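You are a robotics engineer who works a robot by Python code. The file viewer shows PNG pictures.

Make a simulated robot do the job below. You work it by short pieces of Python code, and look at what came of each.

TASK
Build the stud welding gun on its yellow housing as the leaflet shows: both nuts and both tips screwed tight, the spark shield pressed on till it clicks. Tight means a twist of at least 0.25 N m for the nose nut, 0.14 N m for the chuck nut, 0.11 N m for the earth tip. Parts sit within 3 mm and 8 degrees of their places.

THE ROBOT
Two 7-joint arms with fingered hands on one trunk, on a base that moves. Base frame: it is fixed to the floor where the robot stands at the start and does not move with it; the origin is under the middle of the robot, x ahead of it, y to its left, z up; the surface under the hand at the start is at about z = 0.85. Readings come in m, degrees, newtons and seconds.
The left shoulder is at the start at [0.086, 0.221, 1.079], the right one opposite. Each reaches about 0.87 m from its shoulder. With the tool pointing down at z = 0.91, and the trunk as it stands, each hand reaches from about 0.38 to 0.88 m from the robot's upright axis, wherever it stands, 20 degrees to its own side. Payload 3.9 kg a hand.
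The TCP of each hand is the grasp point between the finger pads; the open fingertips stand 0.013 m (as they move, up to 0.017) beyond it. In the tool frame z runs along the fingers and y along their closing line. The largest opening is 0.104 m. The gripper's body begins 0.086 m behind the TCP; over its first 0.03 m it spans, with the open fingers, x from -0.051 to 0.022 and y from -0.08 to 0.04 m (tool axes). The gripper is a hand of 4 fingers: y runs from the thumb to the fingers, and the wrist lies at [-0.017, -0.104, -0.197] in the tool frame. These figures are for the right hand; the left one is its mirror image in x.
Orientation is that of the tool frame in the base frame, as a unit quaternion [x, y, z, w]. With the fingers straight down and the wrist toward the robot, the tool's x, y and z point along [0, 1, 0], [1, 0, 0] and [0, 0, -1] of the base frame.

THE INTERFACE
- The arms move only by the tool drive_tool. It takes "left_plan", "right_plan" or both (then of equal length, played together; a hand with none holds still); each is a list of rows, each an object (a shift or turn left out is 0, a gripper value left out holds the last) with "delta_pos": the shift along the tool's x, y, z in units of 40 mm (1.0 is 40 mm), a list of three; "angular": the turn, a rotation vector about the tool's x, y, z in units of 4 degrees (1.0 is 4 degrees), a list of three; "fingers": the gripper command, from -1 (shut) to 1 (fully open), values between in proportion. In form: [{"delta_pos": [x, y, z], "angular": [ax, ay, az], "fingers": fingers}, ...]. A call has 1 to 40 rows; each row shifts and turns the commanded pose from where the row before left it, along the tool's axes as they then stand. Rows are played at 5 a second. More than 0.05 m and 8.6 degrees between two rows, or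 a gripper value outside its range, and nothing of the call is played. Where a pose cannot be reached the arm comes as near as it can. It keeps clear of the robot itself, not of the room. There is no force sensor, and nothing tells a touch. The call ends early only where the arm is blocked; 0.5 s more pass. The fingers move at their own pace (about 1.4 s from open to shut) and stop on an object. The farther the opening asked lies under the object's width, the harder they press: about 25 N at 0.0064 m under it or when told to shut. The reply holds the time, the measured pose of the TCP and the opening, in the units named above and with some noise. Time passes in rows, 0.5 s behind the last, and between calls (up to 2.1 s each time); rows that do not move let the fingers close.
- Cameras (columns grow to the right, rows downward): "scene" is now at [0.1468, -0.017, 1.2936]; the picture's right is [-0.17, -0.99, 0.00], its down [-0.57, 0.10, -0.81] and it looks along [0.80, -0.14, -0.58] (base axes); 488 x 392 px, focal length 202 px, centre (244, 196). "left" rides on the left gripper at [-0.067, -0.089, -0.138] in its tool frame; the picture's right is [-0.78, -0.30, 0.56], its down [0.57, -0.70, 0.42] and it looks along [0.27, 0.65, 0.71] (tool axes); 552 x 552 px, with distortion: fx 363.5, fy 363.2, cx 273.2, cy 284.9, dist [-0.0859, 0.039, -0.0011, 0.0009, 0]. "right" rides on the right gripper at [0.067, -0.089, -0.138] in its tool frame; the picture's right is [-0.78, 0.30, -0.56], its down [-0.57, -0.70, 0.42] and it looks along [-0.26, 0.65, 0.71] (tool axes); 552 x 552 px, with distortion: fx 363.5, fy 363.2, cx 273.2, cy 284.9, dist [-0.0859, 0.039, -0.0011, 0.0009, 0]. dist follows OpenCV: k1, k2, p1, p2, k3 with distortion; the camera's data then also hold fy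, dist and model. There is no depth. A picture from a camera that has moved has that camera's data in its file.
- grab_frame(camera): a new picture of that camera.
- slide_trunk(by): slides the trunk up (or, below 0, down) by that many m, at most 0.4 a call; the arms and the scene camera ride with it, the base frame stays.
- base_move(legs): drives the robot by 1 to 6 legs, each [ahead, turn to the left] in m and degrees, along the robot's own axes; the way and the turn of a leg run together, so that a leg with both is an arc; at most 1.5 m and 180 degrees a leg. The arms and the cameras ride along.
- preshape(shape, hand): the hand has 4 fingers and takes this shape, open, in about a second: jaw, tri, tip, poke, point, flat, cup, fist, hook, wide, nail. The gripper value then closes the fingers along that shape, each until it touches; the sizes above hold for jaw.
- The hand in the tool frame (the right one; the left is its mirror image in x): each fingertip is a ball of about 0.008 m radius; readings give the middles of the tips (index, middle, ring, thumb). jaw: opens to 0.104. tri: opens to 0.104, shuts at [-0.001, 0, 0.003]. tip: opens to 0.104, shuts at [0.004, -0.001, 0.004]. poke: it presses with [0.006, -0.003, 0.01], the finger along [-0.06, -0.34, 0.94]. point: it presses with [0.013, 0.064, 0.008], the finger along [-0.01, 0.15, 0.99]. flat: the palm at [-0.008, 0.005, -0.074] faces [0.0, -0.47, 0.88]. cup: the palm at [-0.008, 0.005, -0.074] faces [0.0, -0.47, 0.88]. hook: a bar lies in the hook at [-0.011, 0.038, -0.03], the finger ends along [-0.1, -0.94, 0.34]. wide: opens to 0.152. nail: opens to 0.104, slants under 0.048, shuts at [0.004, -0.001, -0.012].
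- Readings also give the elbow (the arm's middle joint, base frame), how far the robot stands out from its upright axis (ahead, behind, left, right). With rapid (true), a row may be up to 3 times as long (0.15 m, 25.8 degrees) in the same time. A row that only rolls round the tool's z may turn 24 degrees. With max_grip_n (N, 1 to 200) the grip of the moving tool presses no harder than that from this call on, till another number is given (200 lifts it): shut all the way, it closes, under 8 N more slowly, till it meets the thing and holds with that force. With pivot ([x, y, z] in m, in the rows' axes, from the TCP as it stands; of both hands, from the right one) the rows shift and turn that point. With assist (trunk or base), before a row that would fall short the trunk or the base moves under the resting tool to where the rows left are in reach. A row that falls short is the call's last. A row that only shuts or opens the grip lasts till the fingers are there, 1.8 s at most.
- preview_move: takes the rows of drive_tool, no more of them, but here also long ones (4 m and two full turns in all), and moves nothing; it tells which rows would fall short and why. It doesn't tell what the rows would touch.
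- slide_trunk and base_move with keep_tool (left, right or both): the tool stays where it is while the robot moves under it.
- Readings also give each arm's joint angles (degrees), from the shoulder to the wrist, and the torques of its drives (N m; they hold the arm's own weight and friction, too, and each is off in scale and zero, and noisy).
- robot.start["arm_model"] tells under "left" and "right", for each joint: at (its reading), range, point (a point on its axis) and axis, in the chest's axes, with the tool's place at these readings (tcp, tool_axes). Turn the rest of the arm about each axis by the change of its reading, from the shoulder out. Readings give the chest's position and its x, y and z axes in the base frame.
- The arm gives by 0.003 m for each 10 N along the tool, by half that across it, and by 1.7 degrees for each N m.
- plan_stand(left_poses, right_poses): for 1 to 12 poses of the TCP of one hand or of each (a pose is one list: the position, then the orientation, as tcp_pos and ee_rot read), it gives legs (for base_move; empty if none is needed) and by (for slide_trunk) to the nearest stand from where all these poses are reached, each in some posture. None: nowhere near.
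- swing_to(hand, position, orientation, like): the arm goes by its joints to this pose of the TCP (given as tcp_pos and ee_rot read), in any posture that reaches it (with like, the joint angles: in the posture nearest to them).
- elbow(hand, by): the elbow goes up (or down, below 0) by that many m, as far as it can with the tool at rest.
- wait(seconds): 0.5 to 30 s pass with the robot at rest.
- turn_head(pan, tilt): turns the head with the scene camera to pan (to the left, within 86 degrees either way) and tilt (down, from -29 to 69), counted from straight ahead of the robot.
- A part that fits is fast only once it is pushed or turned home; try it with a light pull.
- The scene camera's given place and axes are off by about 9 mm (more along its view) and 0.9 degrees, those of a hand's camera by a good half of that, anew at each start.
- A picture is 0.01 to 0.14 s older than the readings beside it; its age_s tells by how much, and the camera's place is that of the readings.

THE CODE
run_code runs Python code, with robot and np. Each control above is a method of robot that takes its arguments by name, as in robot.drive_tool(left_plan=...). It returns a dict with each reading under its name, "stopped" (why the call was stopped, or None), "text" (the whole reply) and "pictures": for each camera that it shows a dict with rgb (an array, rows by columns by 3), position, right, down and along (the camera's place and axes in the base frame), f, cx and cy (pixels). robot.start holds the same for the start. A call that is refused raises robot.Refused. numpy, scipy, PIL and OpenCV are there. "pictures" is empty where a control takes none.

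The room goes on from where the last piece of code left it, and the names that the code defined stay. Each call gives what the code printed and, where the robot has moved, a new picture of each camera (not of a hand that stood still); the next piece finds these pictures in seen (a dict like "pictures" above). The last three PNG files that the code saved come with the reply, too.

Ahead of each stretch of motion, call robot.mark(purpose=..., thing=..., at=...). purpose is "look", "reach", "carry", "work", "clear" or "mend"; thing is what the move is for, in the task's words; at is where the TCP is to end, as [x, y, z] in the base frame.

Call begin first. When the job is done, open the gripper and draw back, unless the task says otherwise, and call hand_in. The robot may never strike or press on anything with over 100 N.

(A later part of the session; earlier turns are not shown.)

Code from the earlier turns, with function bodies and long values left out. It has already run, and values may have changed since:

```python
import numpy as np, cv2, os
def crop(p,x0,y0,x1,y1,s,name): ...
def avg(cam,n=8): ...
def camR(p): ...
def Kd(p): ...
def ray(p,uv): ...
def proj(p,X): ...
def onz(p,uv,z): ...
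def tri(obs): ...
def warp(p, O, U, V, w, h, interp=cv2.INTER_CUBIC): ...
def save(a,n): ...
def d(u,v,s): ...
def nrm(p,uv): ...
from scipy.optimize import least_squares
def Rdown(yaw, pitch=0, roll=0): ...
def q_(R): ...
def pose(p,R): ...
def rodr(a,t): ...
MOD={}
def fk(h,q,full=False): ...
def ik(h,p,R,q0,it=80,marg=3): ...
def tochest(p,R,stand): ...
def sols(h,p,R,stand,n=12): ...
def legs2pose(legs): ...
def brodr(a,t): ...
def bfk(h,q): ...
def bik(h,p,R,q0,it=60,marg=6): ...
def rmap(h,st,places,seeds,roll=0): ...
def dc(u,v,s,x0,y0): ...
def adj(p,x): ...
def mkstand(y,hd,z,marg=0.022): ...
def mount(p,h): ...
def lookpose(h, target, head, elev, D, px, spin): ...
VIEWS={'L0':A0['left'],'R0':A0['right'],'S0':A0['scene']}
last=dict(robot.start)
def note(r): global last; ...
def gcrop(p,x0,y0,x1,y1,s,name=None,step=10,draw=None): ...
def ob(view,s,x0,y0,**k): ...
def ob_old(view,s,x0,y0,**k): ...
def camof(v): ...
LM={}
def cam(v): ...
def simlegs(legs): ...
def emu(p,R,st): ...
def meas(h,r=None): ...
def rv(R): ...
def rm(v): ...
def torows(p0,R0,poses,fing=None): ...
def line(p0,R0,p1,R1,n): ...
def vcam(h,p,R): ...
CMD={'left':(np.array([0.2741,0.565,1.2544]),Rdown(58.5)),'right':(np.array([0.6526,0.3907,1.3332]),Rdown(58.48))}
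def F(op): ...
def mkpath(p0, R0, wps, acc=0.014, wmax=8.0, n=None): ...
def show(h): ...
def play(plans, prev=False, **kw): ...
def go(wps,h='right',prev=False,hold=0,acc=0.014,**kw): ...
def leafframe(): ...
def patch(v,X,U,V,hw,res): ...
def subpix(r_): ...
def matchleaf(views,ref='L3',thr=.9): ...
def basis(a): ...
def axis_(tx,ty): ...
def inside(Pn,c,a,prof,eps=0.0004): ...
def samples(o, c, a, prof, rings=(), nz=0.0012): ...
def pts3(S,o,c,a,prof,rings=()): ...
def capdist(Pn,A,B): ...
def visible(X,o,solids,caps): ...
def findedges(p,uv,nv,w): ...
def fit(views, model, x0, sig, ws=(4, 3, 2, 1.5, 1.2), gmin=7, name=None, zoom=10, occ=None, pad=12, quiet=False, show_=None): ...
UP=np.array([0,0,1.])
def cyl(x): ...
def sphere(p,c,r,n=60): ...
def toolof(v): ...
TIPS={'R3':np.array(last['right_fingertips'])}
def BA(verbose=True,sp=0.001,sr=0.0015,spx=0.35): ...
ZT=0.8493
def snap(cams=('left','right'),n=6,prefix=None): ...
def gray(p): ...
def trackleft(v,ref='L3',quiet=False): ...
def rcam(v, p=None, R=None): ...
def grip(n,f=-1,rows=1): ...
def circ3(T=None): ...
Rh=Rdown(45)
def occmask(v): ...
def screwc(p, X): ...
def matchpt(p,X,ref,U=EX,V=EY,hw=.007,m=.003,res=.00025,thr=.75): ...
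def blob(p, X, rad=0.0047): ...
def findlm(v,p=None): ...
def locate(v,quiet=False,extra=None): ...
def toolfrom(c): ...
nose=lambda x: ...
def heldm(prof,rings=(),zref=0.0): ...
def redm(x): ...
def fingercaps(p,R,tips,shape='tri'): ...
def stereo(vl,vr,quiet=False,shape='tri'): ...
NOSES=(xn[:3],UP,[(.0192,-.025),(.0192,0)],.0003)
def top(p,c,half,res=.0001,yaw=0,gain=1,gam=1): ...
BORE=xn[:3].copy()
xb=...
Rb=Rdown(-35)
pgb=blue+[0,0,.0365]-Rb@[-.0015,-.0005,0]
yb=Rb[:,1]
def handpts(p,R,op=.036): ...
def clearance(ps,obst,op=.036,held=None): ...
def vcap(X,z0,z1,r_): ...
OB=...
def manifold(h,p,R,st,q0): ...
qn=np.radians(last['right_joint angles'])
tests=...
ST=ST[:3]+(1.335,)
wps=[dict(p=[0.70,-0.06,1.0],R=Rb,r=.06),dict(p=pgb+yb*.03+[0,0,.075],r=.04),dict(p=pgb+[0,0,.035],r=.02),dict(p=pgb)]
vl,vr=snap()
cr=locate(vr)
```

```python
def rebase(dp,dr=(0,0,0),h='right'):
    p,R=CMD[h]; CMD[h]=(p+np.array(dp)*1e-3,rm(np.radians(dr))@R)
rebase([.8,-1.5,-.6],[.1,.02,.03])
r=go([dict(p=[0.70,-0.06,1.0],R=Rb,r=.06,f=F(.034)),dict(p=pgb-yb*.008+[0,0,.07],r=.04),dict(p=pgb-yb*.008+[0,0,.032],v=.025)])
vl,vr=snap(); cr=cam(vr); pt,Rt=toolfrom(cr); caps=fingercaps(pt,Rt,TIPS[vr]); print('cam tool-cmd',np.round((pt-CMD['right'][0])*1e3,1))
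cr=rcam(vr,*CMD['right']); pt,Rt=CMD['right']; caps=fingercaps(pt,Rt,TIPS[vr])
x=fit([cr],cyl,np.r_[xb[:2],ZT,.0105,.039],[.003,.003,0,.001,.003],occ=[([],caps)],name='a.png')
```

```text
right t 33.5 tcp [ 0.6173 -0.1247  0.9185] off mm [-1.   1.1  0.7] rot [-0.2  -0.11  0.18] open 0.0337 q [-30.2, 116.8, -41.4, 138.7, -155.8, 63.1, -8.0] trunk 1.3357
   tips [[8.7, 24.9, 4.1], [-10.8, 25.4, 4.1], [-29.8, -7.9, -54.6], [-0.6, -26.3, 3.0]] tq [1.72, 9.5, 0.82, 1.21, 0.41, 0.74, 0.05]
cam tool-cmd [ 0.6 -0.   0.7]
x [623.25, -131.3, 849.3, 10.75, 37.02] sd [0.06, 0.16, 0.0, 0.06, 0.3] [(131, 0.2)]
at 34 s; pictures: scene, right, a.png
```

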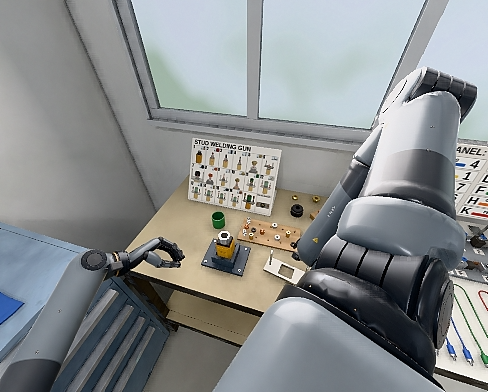

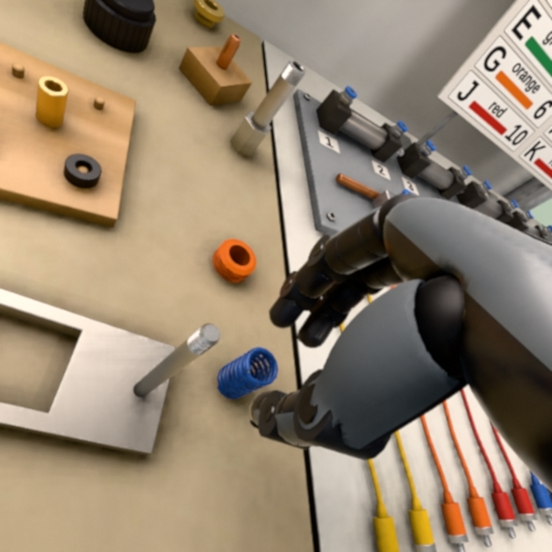

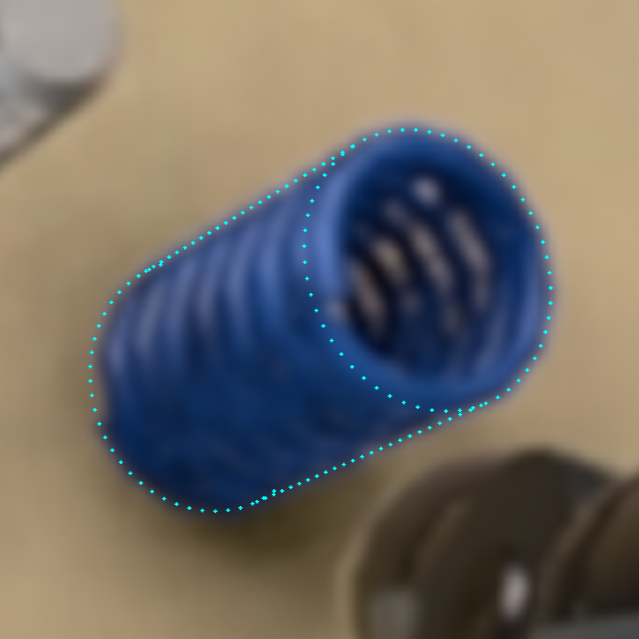

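```python
def opn(r_): R_=r_+.0067; return R_+np.sqrt(R_*R_-.0093**2)-.016
pg=np.r_[x[:2],ZT+.035]-Rb@[-.0015,-.0005,0]
r=go([dict(p=pg+[0,0,.018],r=.012,v=.02),dict(p=pg,v=.012)])
r=grip(10,F(opn(.01075)-.003)); print(circ3())
vl,vr=snap(); gcrop(VIEWS[vr],200,270,360,430,5,'a.png')
```

```text
right t 34.8 tcp [ 0.6248 -0.1303  0.8852] off mm [0.3 0.1 0.9] rot [-0.1  -0.05  0.13] open 0.0337 q [-30.7, 108.2, -41.8, 132.5, -159.1, 64.2, -12.3] trunk 1.3357
   tips [[8.7, 24.9, 4.1], [-10.8, 25.4, 4.1], [-29.8, -7.9, -54.6], [-0.6, -26.3, 3.0]] tq [1.04, 9.39, 1.22, 1.19, 0.16, 0.8, 0.03]
right t 36.1 tcp [ 0.6249 -0.1304  0.8853] off mm [ 0.4 -0.   1. ] rot [-0.1  -0.05  0.28] open 0.015 q [-30.7, 108.2, -41.8, 132.5, -159.1, 64.2, -12.3] trunk 1.3357
   tips [[7.4, 15.6, 4.1], [-11.2, 14.2, 3.7], [-30.0, -7.0, -59.4], [0.4, -15.3, 3.2]] tq [1.1, 9.65, 1.29, 1.53, 0.3, 0.66, 0.05]
(array([-0.00087114,  0.00123084,  0.00366667]), np.float64(0.016579640494201117))
at 36 s; pictures: scene, right, a.png
```

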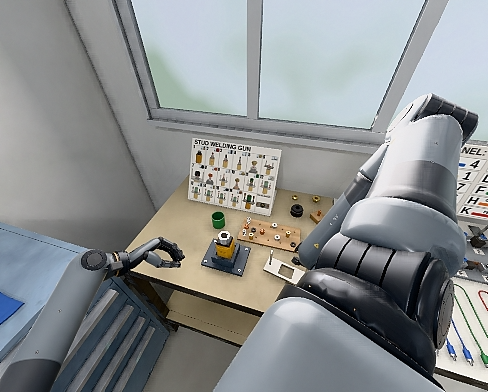

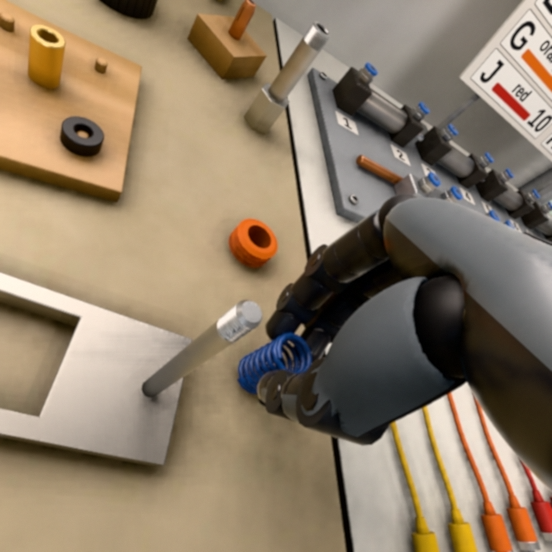

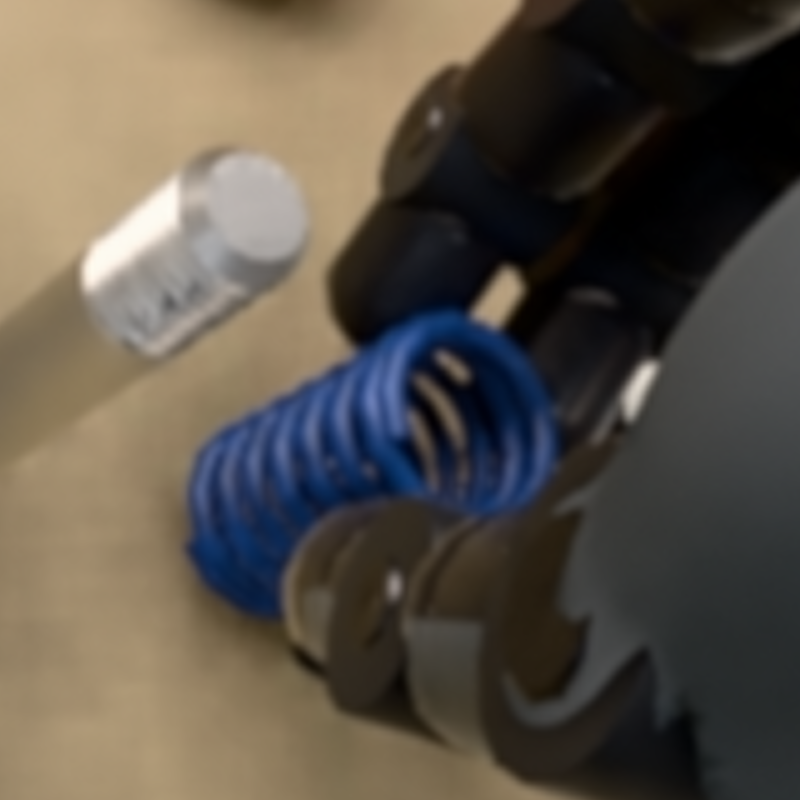

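```python
off=np.r_[circ3()[0][:2],0.036]
ph=BORE+[0,0,.008]-Rh@off
robot.mark(purpose='carry',thing='blue spring',at=(ph-[0,0,.028]).tolist())
p0=CMD['right'][0]
wps=[dict(p=p0+[0,0,.045],r=.025,v=.025),dict(p=[0.70,-0.10,1.0],r=.06),dict(p=[0.715,0.08,1.06],R=Rdown(0),r=.06),dict(p=ph+[0,0,.03],R=Rh,r=.02),dict(p=ph,v=.015)]
OB.pop('blue',None); print(clearance(mkpath(*CMD['right'],wps,n=60)[0],OB,.016,held=(.04,.011)))
r=go(wps)
vl,vr=snap(); cl,cr,pt,Rt,caps=stereo(vl,vr,True)
def tube(x): return x[:3],axis_(x[3],x[4]),[(x[5],0),(x[5],x[6])],[]
x=fit([cl,cr],tube,np.r_[pt+Rt@np.r_[circ3()[0][:2],.036],0,0,.01075,.037],[.002,.002,.003,.05,.05,.0005,.002],occ=[([NOSES],caps)]*2,name='a.png')
print(np.round((x[:3]-BORE)*1e3,2),np.degrees(x[3:5]))
```

```text
{'postL': np.float64(65.6), 'postR': np.float64(22.0), 'orange': np.float64(46.9)}
right t 40.2 tcp [0.6807 0.2108 1.0285] off mm [-0.6  0.8 -1.8] rot [-0.26 -0.02 -0.18] open 0.0161 q [-6.3, 114.5, -17.3, 127.8, -127.0, 37.9, -104.1] trunk 1.3365
   tips [[7.4, 15.6, 4.1], [-10.8, 14.6, 2.9], [-30.9, -4.2, -62.2], [-0.4, -16.2, 2.8]] tq [7.49, 10.09, 6.61, -1.52, 0.1, -0.2, 0.09]
tool-cmd [-0.02 -0.52 -1.35] [-0.22 -0.07 -0.22]
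x [682.03, 210.33, 996.35, -0.51, 10.61, 10.54, 35.04] sd [0.15, 0.09, 0.17, 5.72, 4.18, 0.06, 0.2] [(121, 0.27), (85, 0.32)]
[-0.75  0.06 10.05] [-0.02894467  0.60796577]
at 40 s; pictures: scene, right, a.png
```

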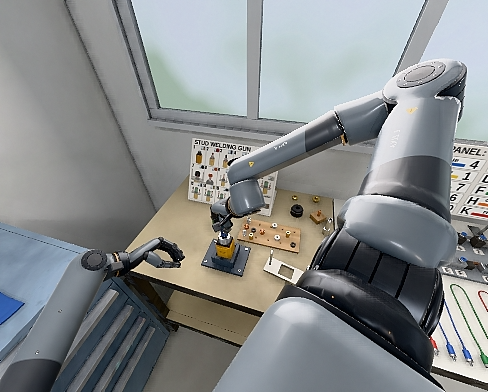

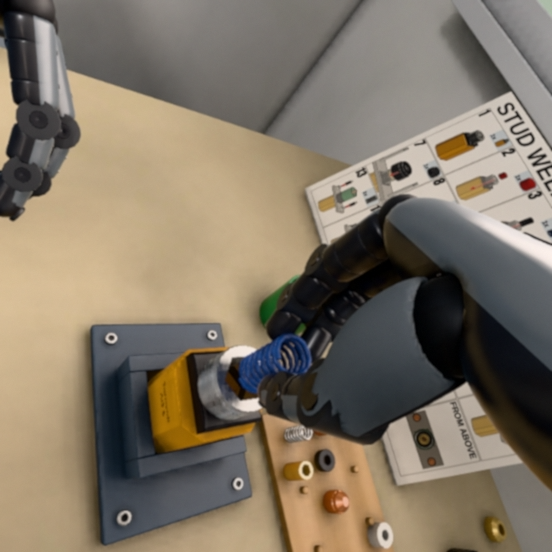

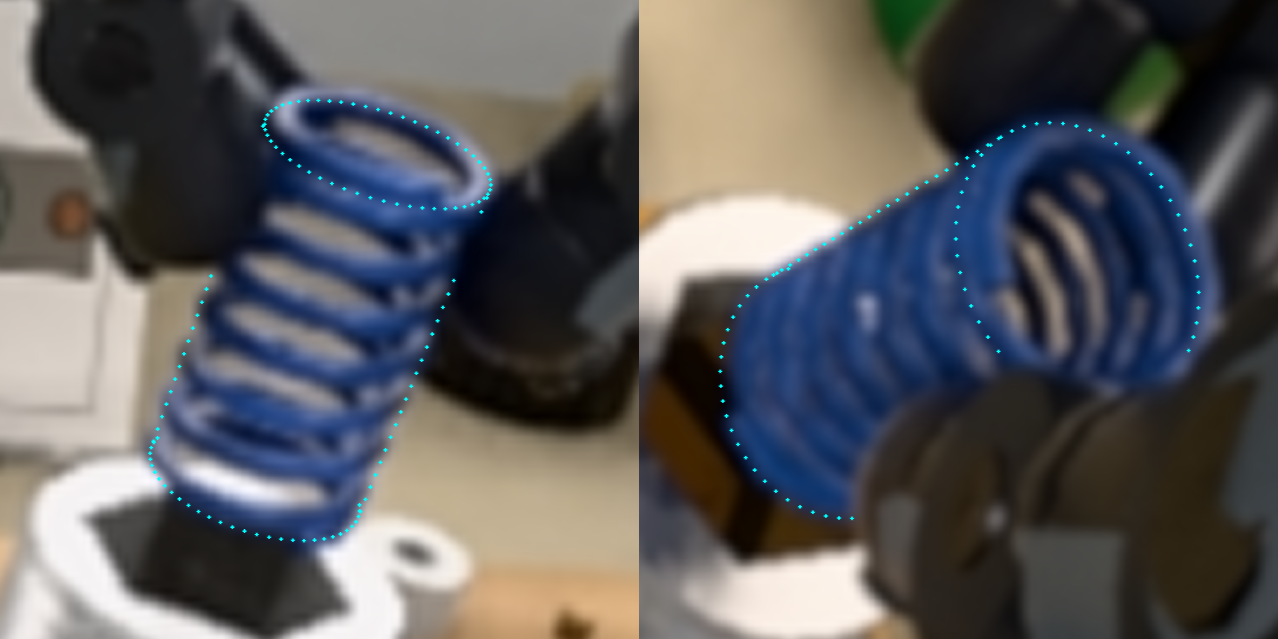

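```python
e=x[:3]-BORE
p0=CMD['right'][0]; p1=p0-np.r_[e[:2]*.7,.027]
r=go([dict(p=np.r_[p1[:2],p0[2]-.005],v=.008,r=.002),dict(p=p1,v=.01)])
if abs(last['right_tcp_pos'][2]-p1[2])<.003:
    robot.mark(purpose='clear',thing='blue spring',at=p1.tolist())
    r=note(robot.drive_tool(right_plan=[{'fingers':F(.034)}])); show('right')
vl,vr=snap(); gcrop(VIEWS[vl],310,170,430,290,6,'a.png')
gcrop(VIEWS['R12'],210,50,320,170,9,'b.png'); gcrop(VIEWS['R13'],230,15,340,145,9,'c.png')
```

```text
right t 41.5 tcp [0.6821 0.2109 1.0029] off mm [ 0.3  0.9 -0.4] rot [-0.26 -0.02 -0.18] open 0.0158 q [-6.9, 105.7, -18.1, 126.2, -132.6, 41.6, -106.6] trunk 1.3365
   tips [[7.4, 15.6, 4.1], [-11.2, 13.9, 2.9], [-30.7, -5.8, -63.7], [-0.4, -16.7, 2.9]] tq [7.04, 9.57, 7.04, -0.73, 0.11, -0.35, 0.01]
right t 42.8 tcp [0.6821 0.2108 1.003 ] off mm [ 0.3  0.8 -0.3] rot [-0.26 -0.02 -0.18] open 0.033 q [-6.9, 105.7, -18.1, 126.2, -132.6, 41.5, -106.6] trunk 1.3365
   tips [[8.0, 23.4, 4.3], [-10.2, 24.8, 3.8], [-29.8, -7.1, -54.7], [-1.1, -26.4, 3.0]] tq [6.93, 9.84, 7.15, -0.56, 0.18, -0.25, 0.1]
at 43 s; pictures: scene, right, a.png, b.png, c.png
```

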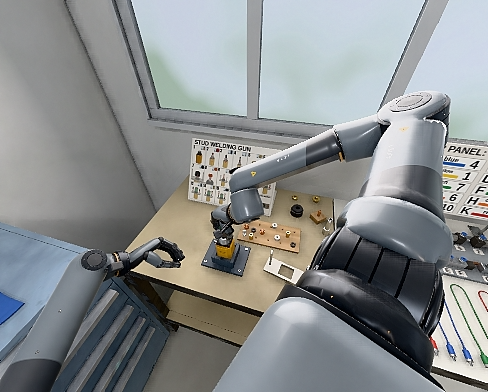

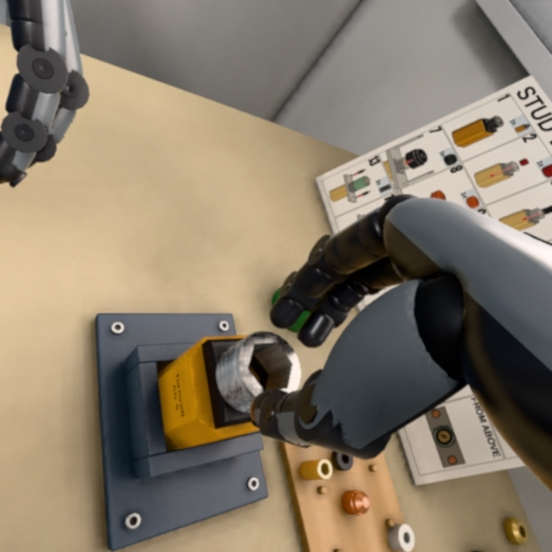

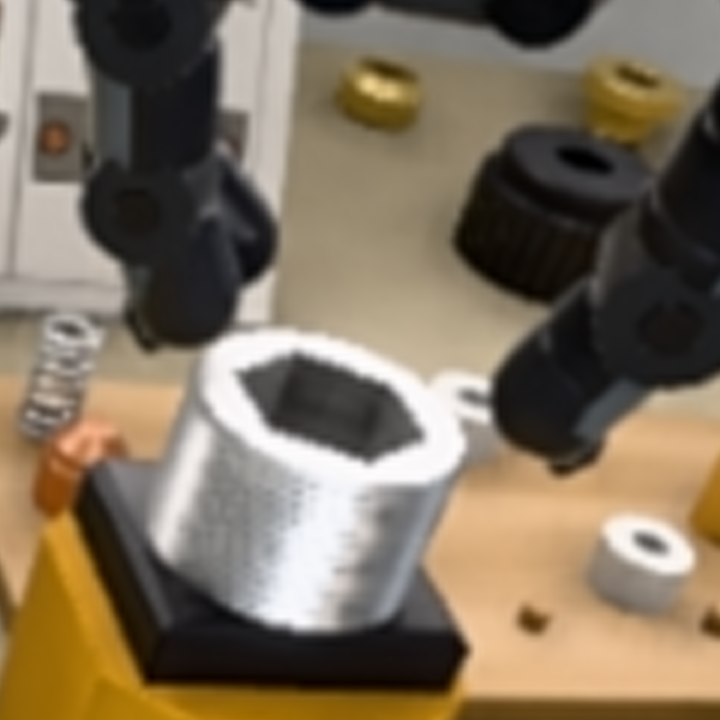

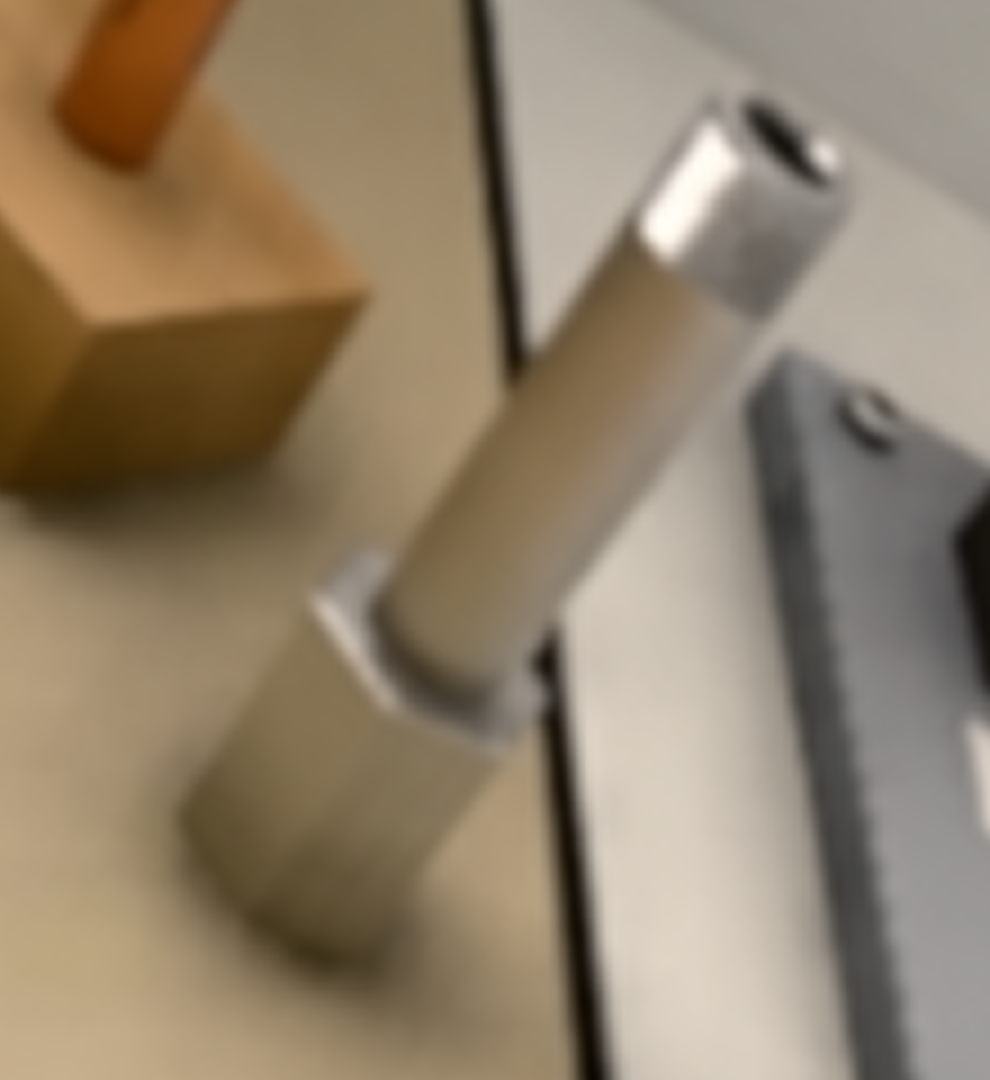

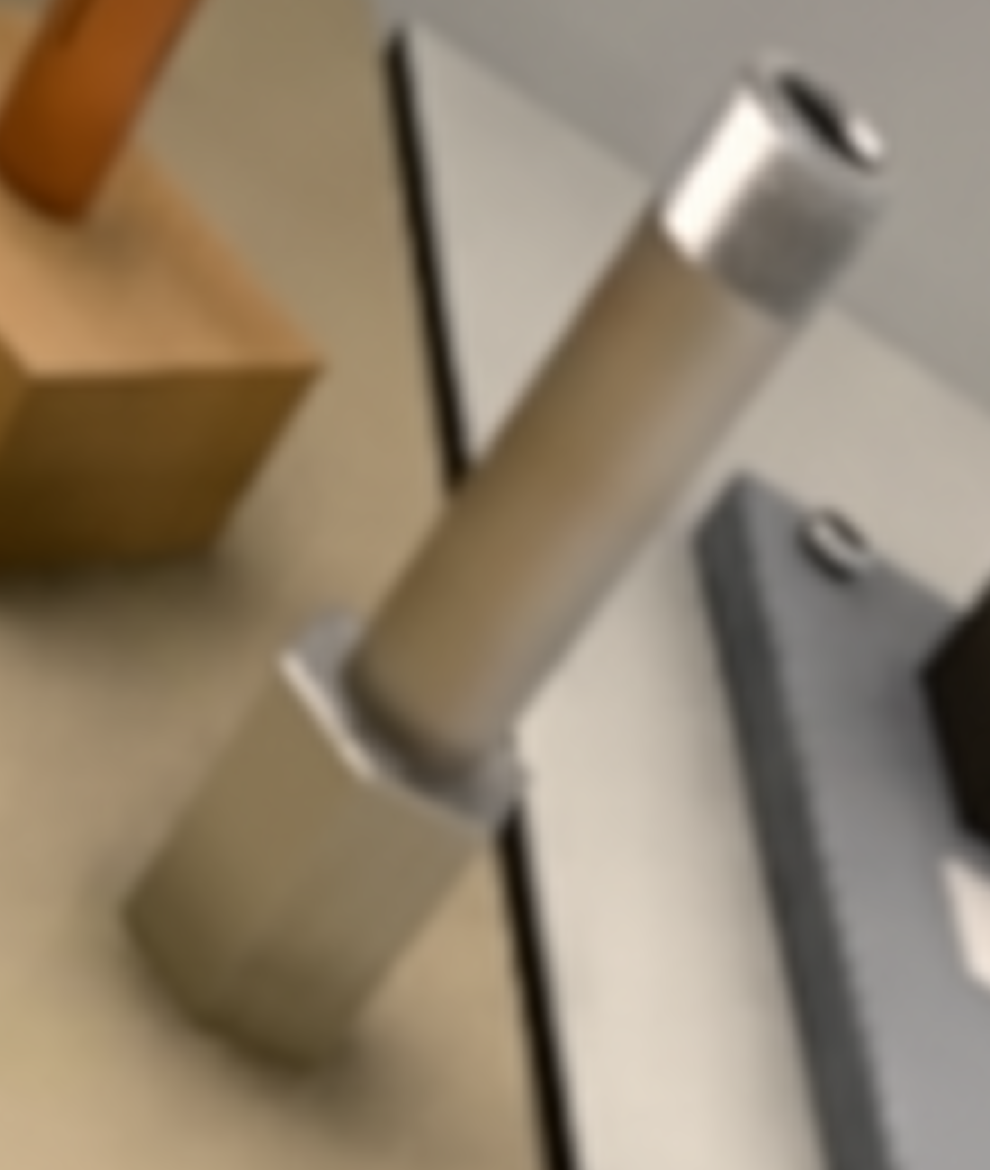

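```python
c=cam('R12'); nm=['pn1','pn2','ring1','sl1','peg1','peg2','boardFR','boardBR','postR','pBR','pFR','hBR','hFR','piston','orange','chuck','bush']
gcrop(c,0,0,360,470,3,'a.png',draw=[(proj(c,[LM[n] for n in nm]),(0,255,255))])
print({n:np.round(proj(c,LM[n])*3).astype(int).tolist() for n in nm})
```

```text
{'pn1': [992, 647], 'pn2': [920, 288], 'ring1': [248, 502], 'sl1': [157, 258], 'peg1': [294, 311], 'peg2': [52, 211], 'boardFR': [344, 661], 'boardBR': [404, 306], 'postR': [631, 1001], 'pBR': [528, 1039], 'pFR': [452, 1359], 'hBR': [240, 991], 'hFR': [140, 1234], 'piston': [889, 202], 'orange': [716, 765], 'chuck': [706, 113], 'bush': [629, 16]}
at 43 s; pictures: a.png
```

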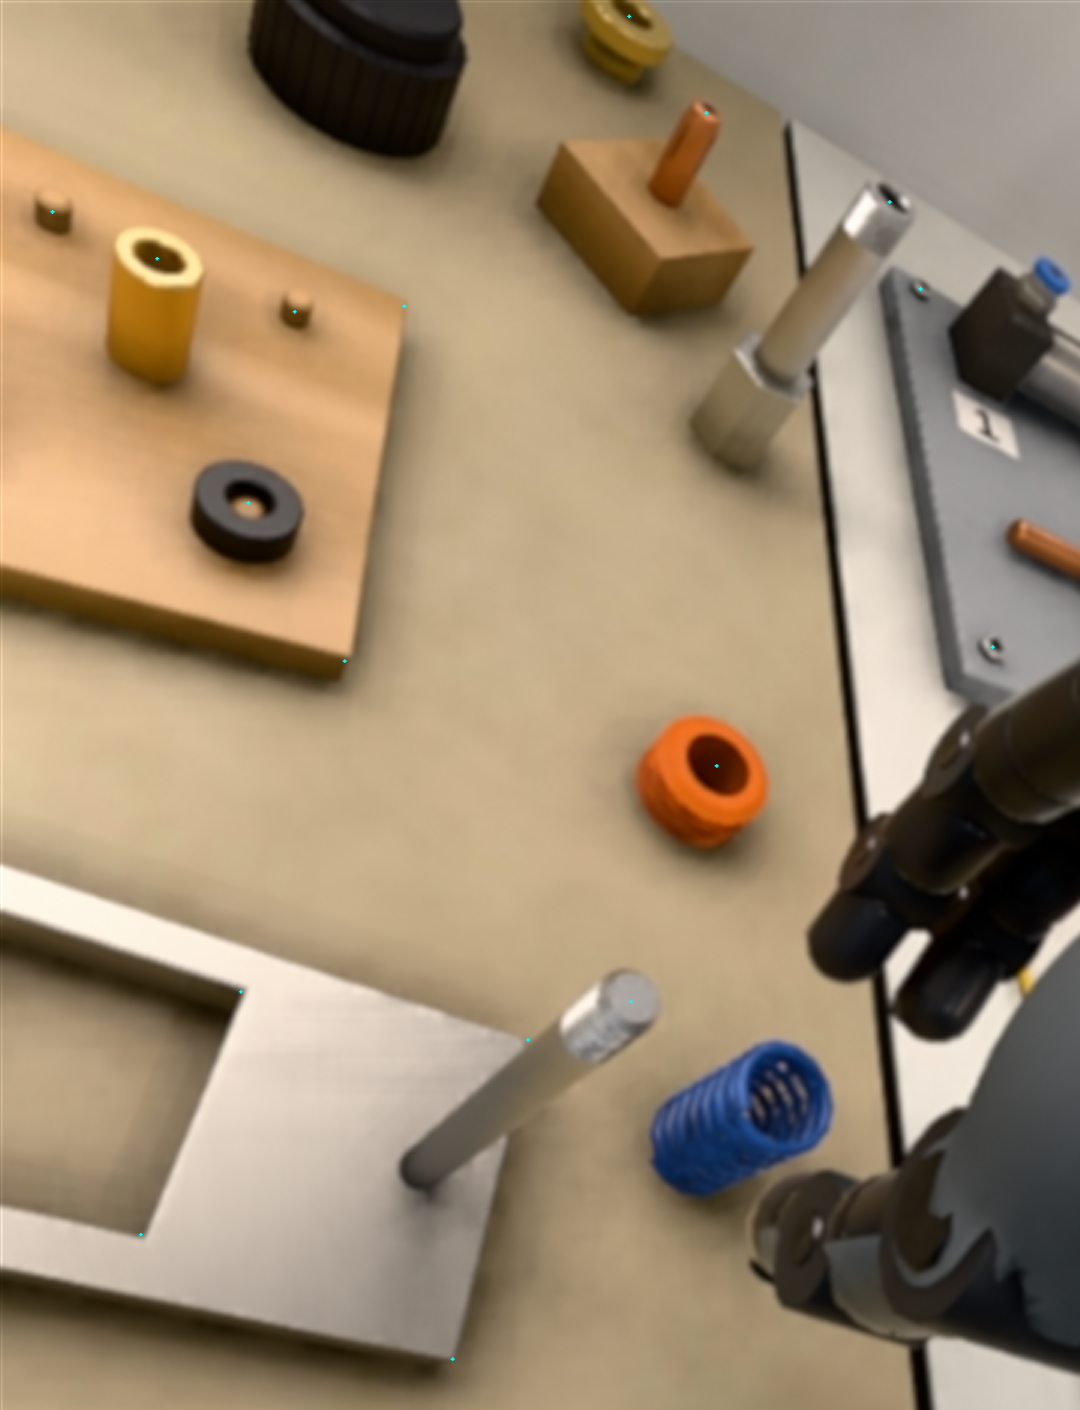

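```python
def gfit(views,geom,solid,x0,sig,ws=(3,2,1.5,1.2),gmin=4,name=None,occ=None,pad=10,quiet=False,sz=None):
    x0=np.array(x0,float); sig=np.array(sig,float); fr=sig>0; x=x0.copy(); occ=occ or [([],[])]*len(views)
    ts=np.r_[np.arange(.0005,.02,.0005),np.arange(.02,.15,.002)]
    for w in list(ws)+[None]:
        data=[]
        for p,(sol,caps) in zip(views,occ):
            o=p['position']; X,T=geom(x,o); dv=o-X; dv/=np.linalg.norm(dv,axis=1)[:,None]
            ok=visible(X,o,sol,caps)&~solid(x,X[:,None]+dv[:,None]*ts[None,:,None]).any(1)
            uv=proj(p,X); t2=proj(p,X+T*1e-4)-uv; tl=np.linalg.norm(t2,axis=1); nv=np.c_[t2[:,1],-t2[:,0]]/np.maximum(tl,1e-9)[:,None]
            ok&=(uv.min(1)>4)&(uv[:,0]<p['rgb'].shape[1]-5)&(uv[:,1]<p['rgb'].shape[0]-5)
            if ok.sum()<3: continue
            off,g=findedges(p,uv[ok],nv[ok],w or (ws[-1] if len(ws) else 1.5)); wt=np.clip((g-gmin)/15,0,1)*np.sqrt(np.minimum(tl[ok]*12,1.5))
            data.append((p,ok,uv[ok]+nv[ok]*off[:,None],nv[ok],wt,uv[ok],off))
        if w is None: break
        def res(y):
            xx=x.copy(); xx[fr]=y; out=[]
            for p,ok,E,nv,wt,_,_ in data:
                e=((proj(p,geom(xx,p['position'])[0][ok])-E)*nv).sum(1); sc=max(.3,w/5)
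                out.append(wt*np.sign(e)*np.sqrt(np.log1p((e/sc)**2)+1e-12)*sc/.6)
            return np.concatenate(out+[(y-x0[fr])/sig[fr]])
        s=least_squares(res,x[fr],x_scale=np.minimum(sig[fr],.01),max_nfev=15); x[fr]=s.x
    sd=np.zeros(len(x))
    if len(ws): sd[fr]=np.sqrt(np.diag(np.linalg.pinv(s.jac.T@s.jac)))
    tiles=[]; info=[]; sz=sz or (660 if len(data)<=2 else 450)
    for p,ok,E,nv,wt,uv,off in data:
        info.append((int((wt>.2).sum()),round(float(np.median(np.abs(off[wt>.2]))),2) if (wt>.2).any() else None))
        lo=uv.min(0)-pad; hi=uv.max(0)+pad; ce=(lo+hi)/2; hw=(hi-lo).max()/2
        tiles.append(gcrop(p,ce[0]-hw,ce[1]-hw,ce[0]+hw,ce[1]+hw,sz/(2*hw),draw=[(uv[::2],(0,255,255))])[:sz-1,:sz-1])
    while len(tiles)>3 and len(tiles)%3: tiles.append(tiles[0]*0)
    if name: save(np.hstack(tiles) if len(tiles)<=3 else np.vstack([np.hstack(tiles[i:i+3]) for i in range(0,len(tiles),3)]),name)
    if not quiet: print('x',np.round(x*1e3,2).tolist(),'sd',np.round(sd*1e3,2).tolist(),info)
    return x
def segs(lst,n):
    X=[];T=[]
    for (A,B),k in zip(lst,n):
        t=(np.arange(k)+.5)/k*.9+.05; X.append(A+t[:,None]*(B-A)); T.append(np.tile((B-A)/np.linalg.norm(B-A),(k,1)))
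    return np.vstack(X),np.vstack(T)
def frame(tx,ty,yaw):
    a=axis_(tx,ty); ax=np.cross(UP,a); return rm(ax)@rodr([0,0,1.],yaw)
SPIS=samples(None,None,None,[(.0075,.03,0),(.0075,.088,0)],[(.0043,.09)])
def pisgeom(x,o):
    c=x[:3]; R=frame(*x[3:6]); rc,hh,rs,H_=x[6:10]
    V=c+rc*np.c_[np.cos(np.arange(7)*np.pi/3),np.sin(np.arange(7)*np.pi/3),np.zeros(7)]@R.T; a=R[:,2]
    L_=[(V[i],V[i+1]) for i in range(6)]+[(V[i]+a*hh,V[i+1]+a*hh) for i in range(6)]+[(V[i],V[i]+a*hh) for i in range(6)]
    X,T=segs(L_,[8]*12+[14]*6); X2,T2=pts3(SPIS,o,c,a,[(rs,hh),(rs,H_-.002)],[(x[10],H_)])
    return np.vstack([X,X2]),np.vstack([T,T2])
def pissolid(x,Pn):
    R=frame(*x[3:6]); q=(Pn-x[:3])@R; rc,hh,rs,H_=x[6:10]; e=.0002
    an=np.arange(6)*np.pi/3+np.pi/6; hx=(q[...,:2]@np.array([np.cos(an),np.sin(an)])).max(-1)
    return ((hx<rc*.866-e)&(q[...,2]>e)&(q[...,2]<hh-e))|((np.hypot(q[...,0],q[...,1])<rs-2*e)&(q[...,2]>0)&(q[...,2]<H_-e))
# first guess of the turn from the top corners in R12
for uv in [(315,600),(393,708),(505,748)]:
    X=onz(cam('R12'),np.array([210+uv[0]/9,50+uv[1]/9]),ZT+.028); q=X-LM['piston']; print(np.round(q*1e3,1),np.degrees(np.arctan2(q[1],q[0]))%60)
cL=trackleft(vl)
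V=[cam('R12'),cam('L1'),cam('L0'),cam('R0'),cam('R1'),cL]
for y0 in [0,20,40]:
    xp=gfit(V,pisgeom,pissolid,np.r_[LM['piston'][:2],ZT,0,0,np.radians(y0),.013,.028,.0075,.09,.0043],[.002,.002,0,0,0,.3,.001,.003,.001,.002,.0005],name='p%d.png'%y0); print(np.degrees(xp[5]))
```

```text
[  5.6  10.6 -62. ] 2.0541886931847984
[ -6.7   4.1 -62. ] 28.642966363962103
[ -6.8  -9.3 -62. ] 54.15243803269762
left drift 23 [0.26 0.25 0.39] [-0.006 -0.123 -0.026] px at nose [ 0.64 -0.38] rms 0.11
x [842.93, -183.8, 849.3, 0.0, 0.0, 426.67, 13.79, 30.8, 7.81, 91.04, 3.74] sd [0.14, 0.09, 0.0, 0.0, 0.0, 9.63, 0.07, 0.17, 0.07, 0.16, 0.16] [(161, 0.18), (185, 0.24), (106, 0.26), (170, 0.28), (163, 0.27), (184, 0.27)]
24.44630884410205
x [842.97, -183.8, 849.3, 0.0, 0.0, 432.46, 13.77, 30.77, 7.81, 91.04, 3.77] sd [0.14, 0.09, 0.0, 0.0, 0.0, 10.08, 0.07, 0.17, 0.07, 0.16, 0.17] [(160, 0.18), (185, 0.23), (107, 0.27), (170, 0.28), (164, 0.27), (184, 0.26)]
24.77824421870017
x [842.95, -183.78, 849.3, 0.0, 0.0, 434.66, 13.78, 30.8, 7.81, 91.06, 3.75] sd [0.14, 0.09, 0.0, 0.0, 0.0, 9.96, 0.07, 0.17, 0.07, 0.16, 0.16] [(160, 0.2), (187, 0.22), (107, 0.27), (172, 0.28), (163, 0.26), (184, 0.27)]
24.90400145315818
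at 43 s; pictures: p0.png, p20.png, p40.png
```

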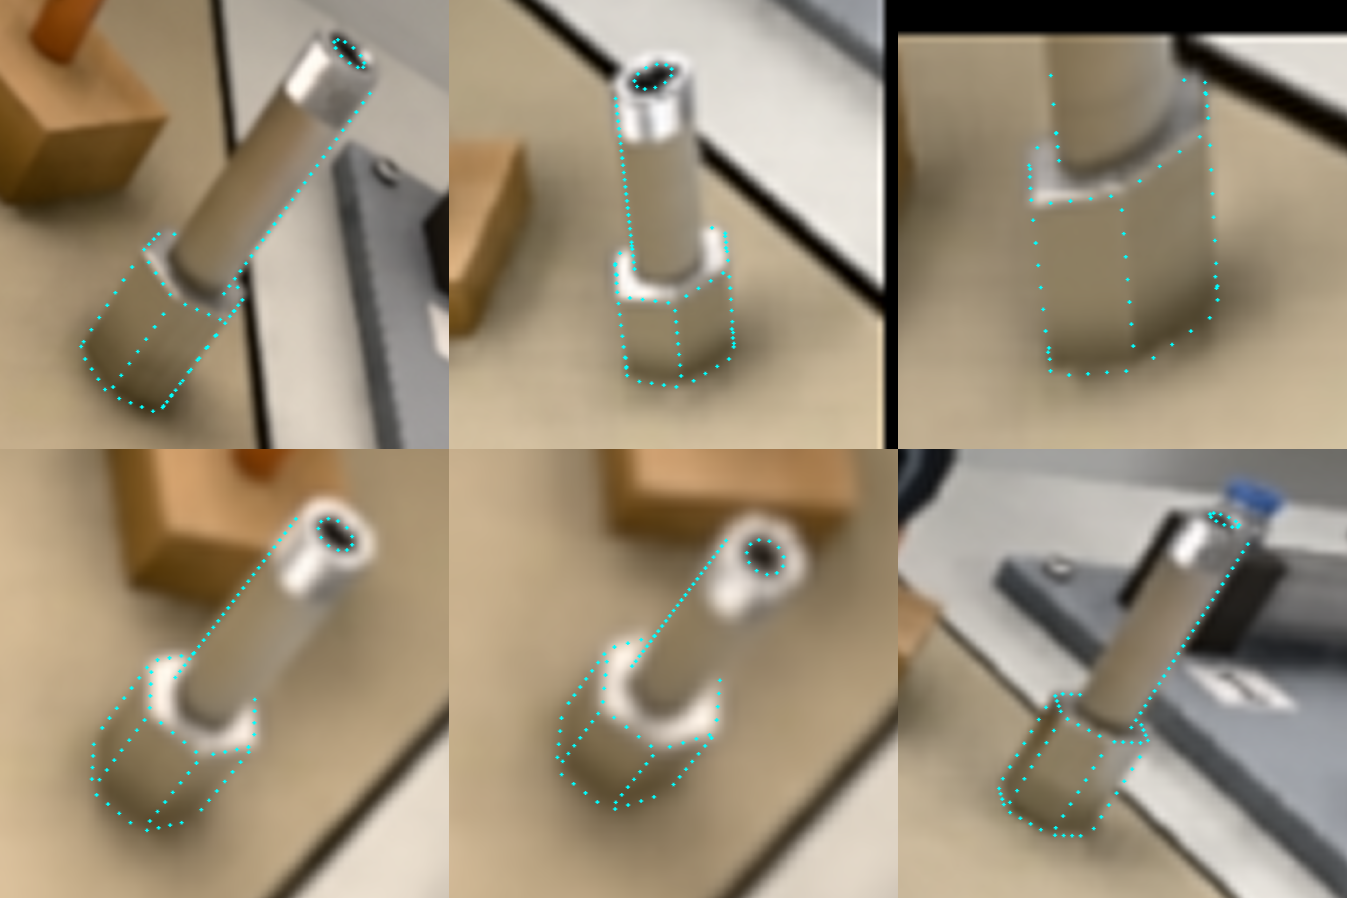

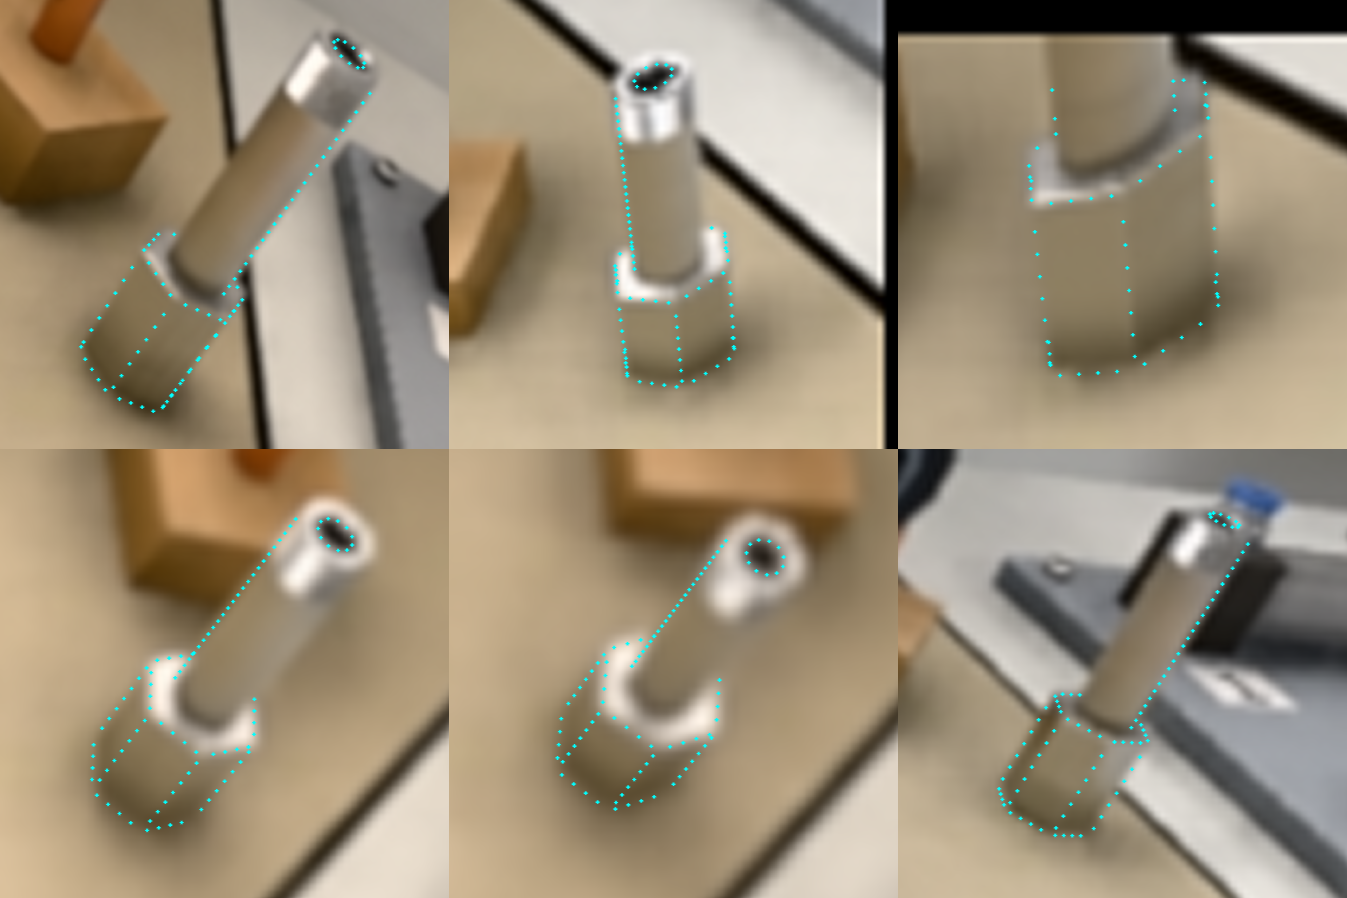

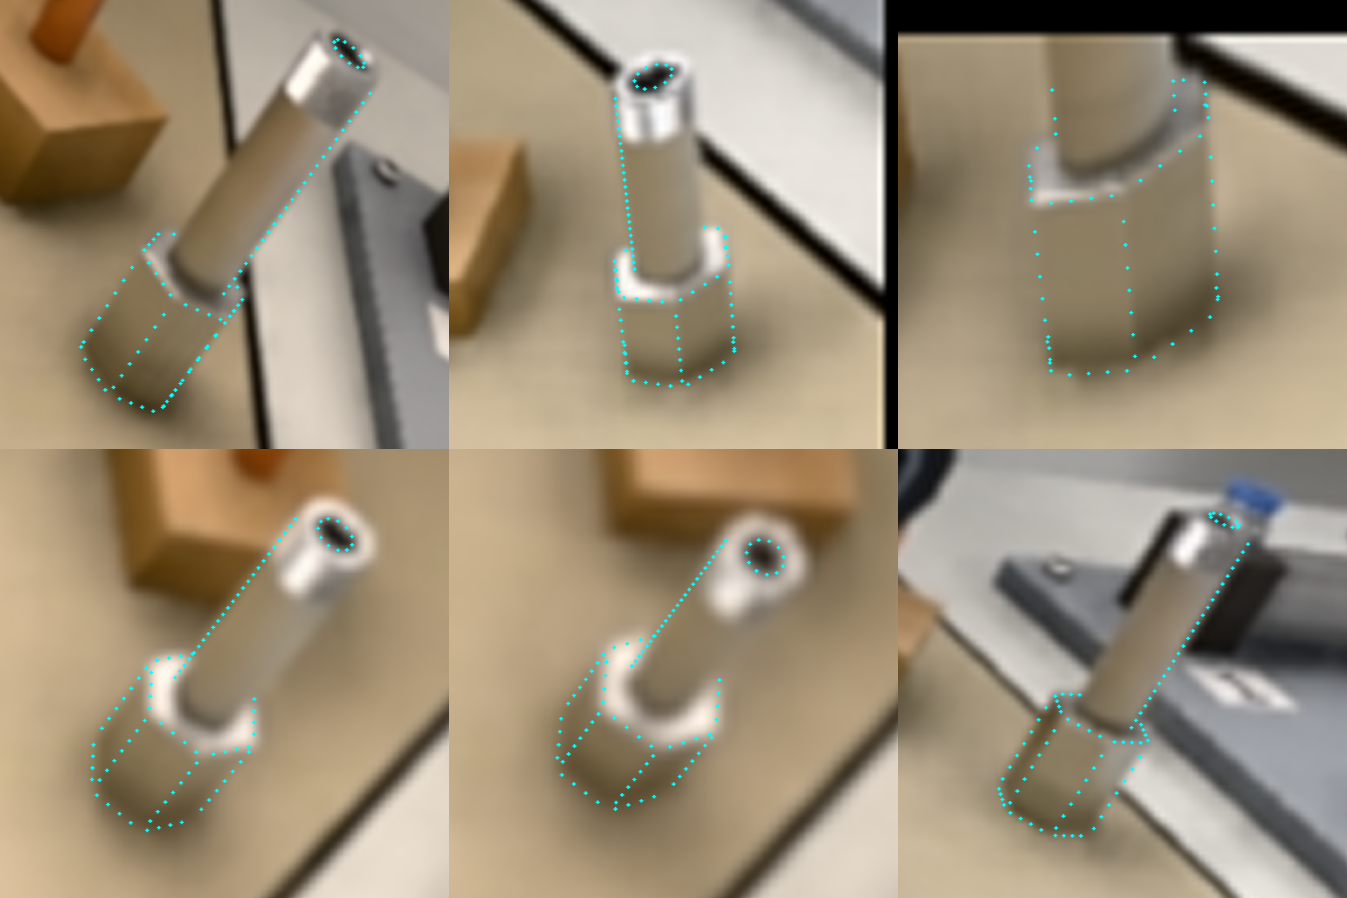

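```python
Rp=Rdown(-40); pis=xp[:3].copy(); pgp=pis+[0,0,.0855]-Rp@[-.0012,.001,0]
robot.mark(purpose='reach',thing='piston',at=pgp.tolist())
p0=CMD['right'][0]
r=go([dict(p=p0+[0,0,.035],r=.025,v=.03),dict(p=[0.77,0.0,1.04],R=Rdown(-10),r=.08,f=F(.028)),dict(p=pgp+Rp@[0,-.01,-.055],R=Rp,r=.025),dict(p=pgp+Rp@[0,-.008,-.028],v=.02)])
vl,vr=snap(); print('cam tool-cmd',np.round((toolfrom(cam(vr))[0]-CMD['right'][0])*1e3,1))
cr=rcam(vr,*CMD['right']); caps=fingercaps(*CMD['right'],TIPS[vr])
x=gfit([cr],pisgeom,pissolid,xp,[.002,.002,.001,0,0,.1,.001,.001,.001,.001,.0005],occ=[([],caps)],name='a.png',sz=1000); print(np.degrees(x[5]))
```

```text
right t 46.4 tcp [ 0.8363 -0.1768  0.9636] off mm [-0.5  0.3  0.8] rot [0.06 0.15 0.05] open 0.0269 q [-8.0, 124.9, -62.6, 101.4, -116.1, 27.9, -52.5] trunk 1.3365
   tips [[9.2, 21.7, 3.6], [-11.3, 21.7, 4.4], [-29.8, -7.0, -54.1], [0.5, -23.3, 2.7]] tq [3.18, 15.09, 2.15, -4.3, -0.21, 0.53, 0.13]
cam tool-cmd [-0.1 -1.2 -0.2]
x [843.17, -183.65, 848.98, 0.0, 0.0, 446.87, 13.99, 30.46, 7.97, 90.06, 4.71] sd [0.13, 0.48, 0.92, 0.0, 0.0, 14.02, 0.12, 0.4, 0.08, 0.42, 0.09] [(154, 0.18)]
25.604040830635995
at 46 s; pictures: scene, right, a.png
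```

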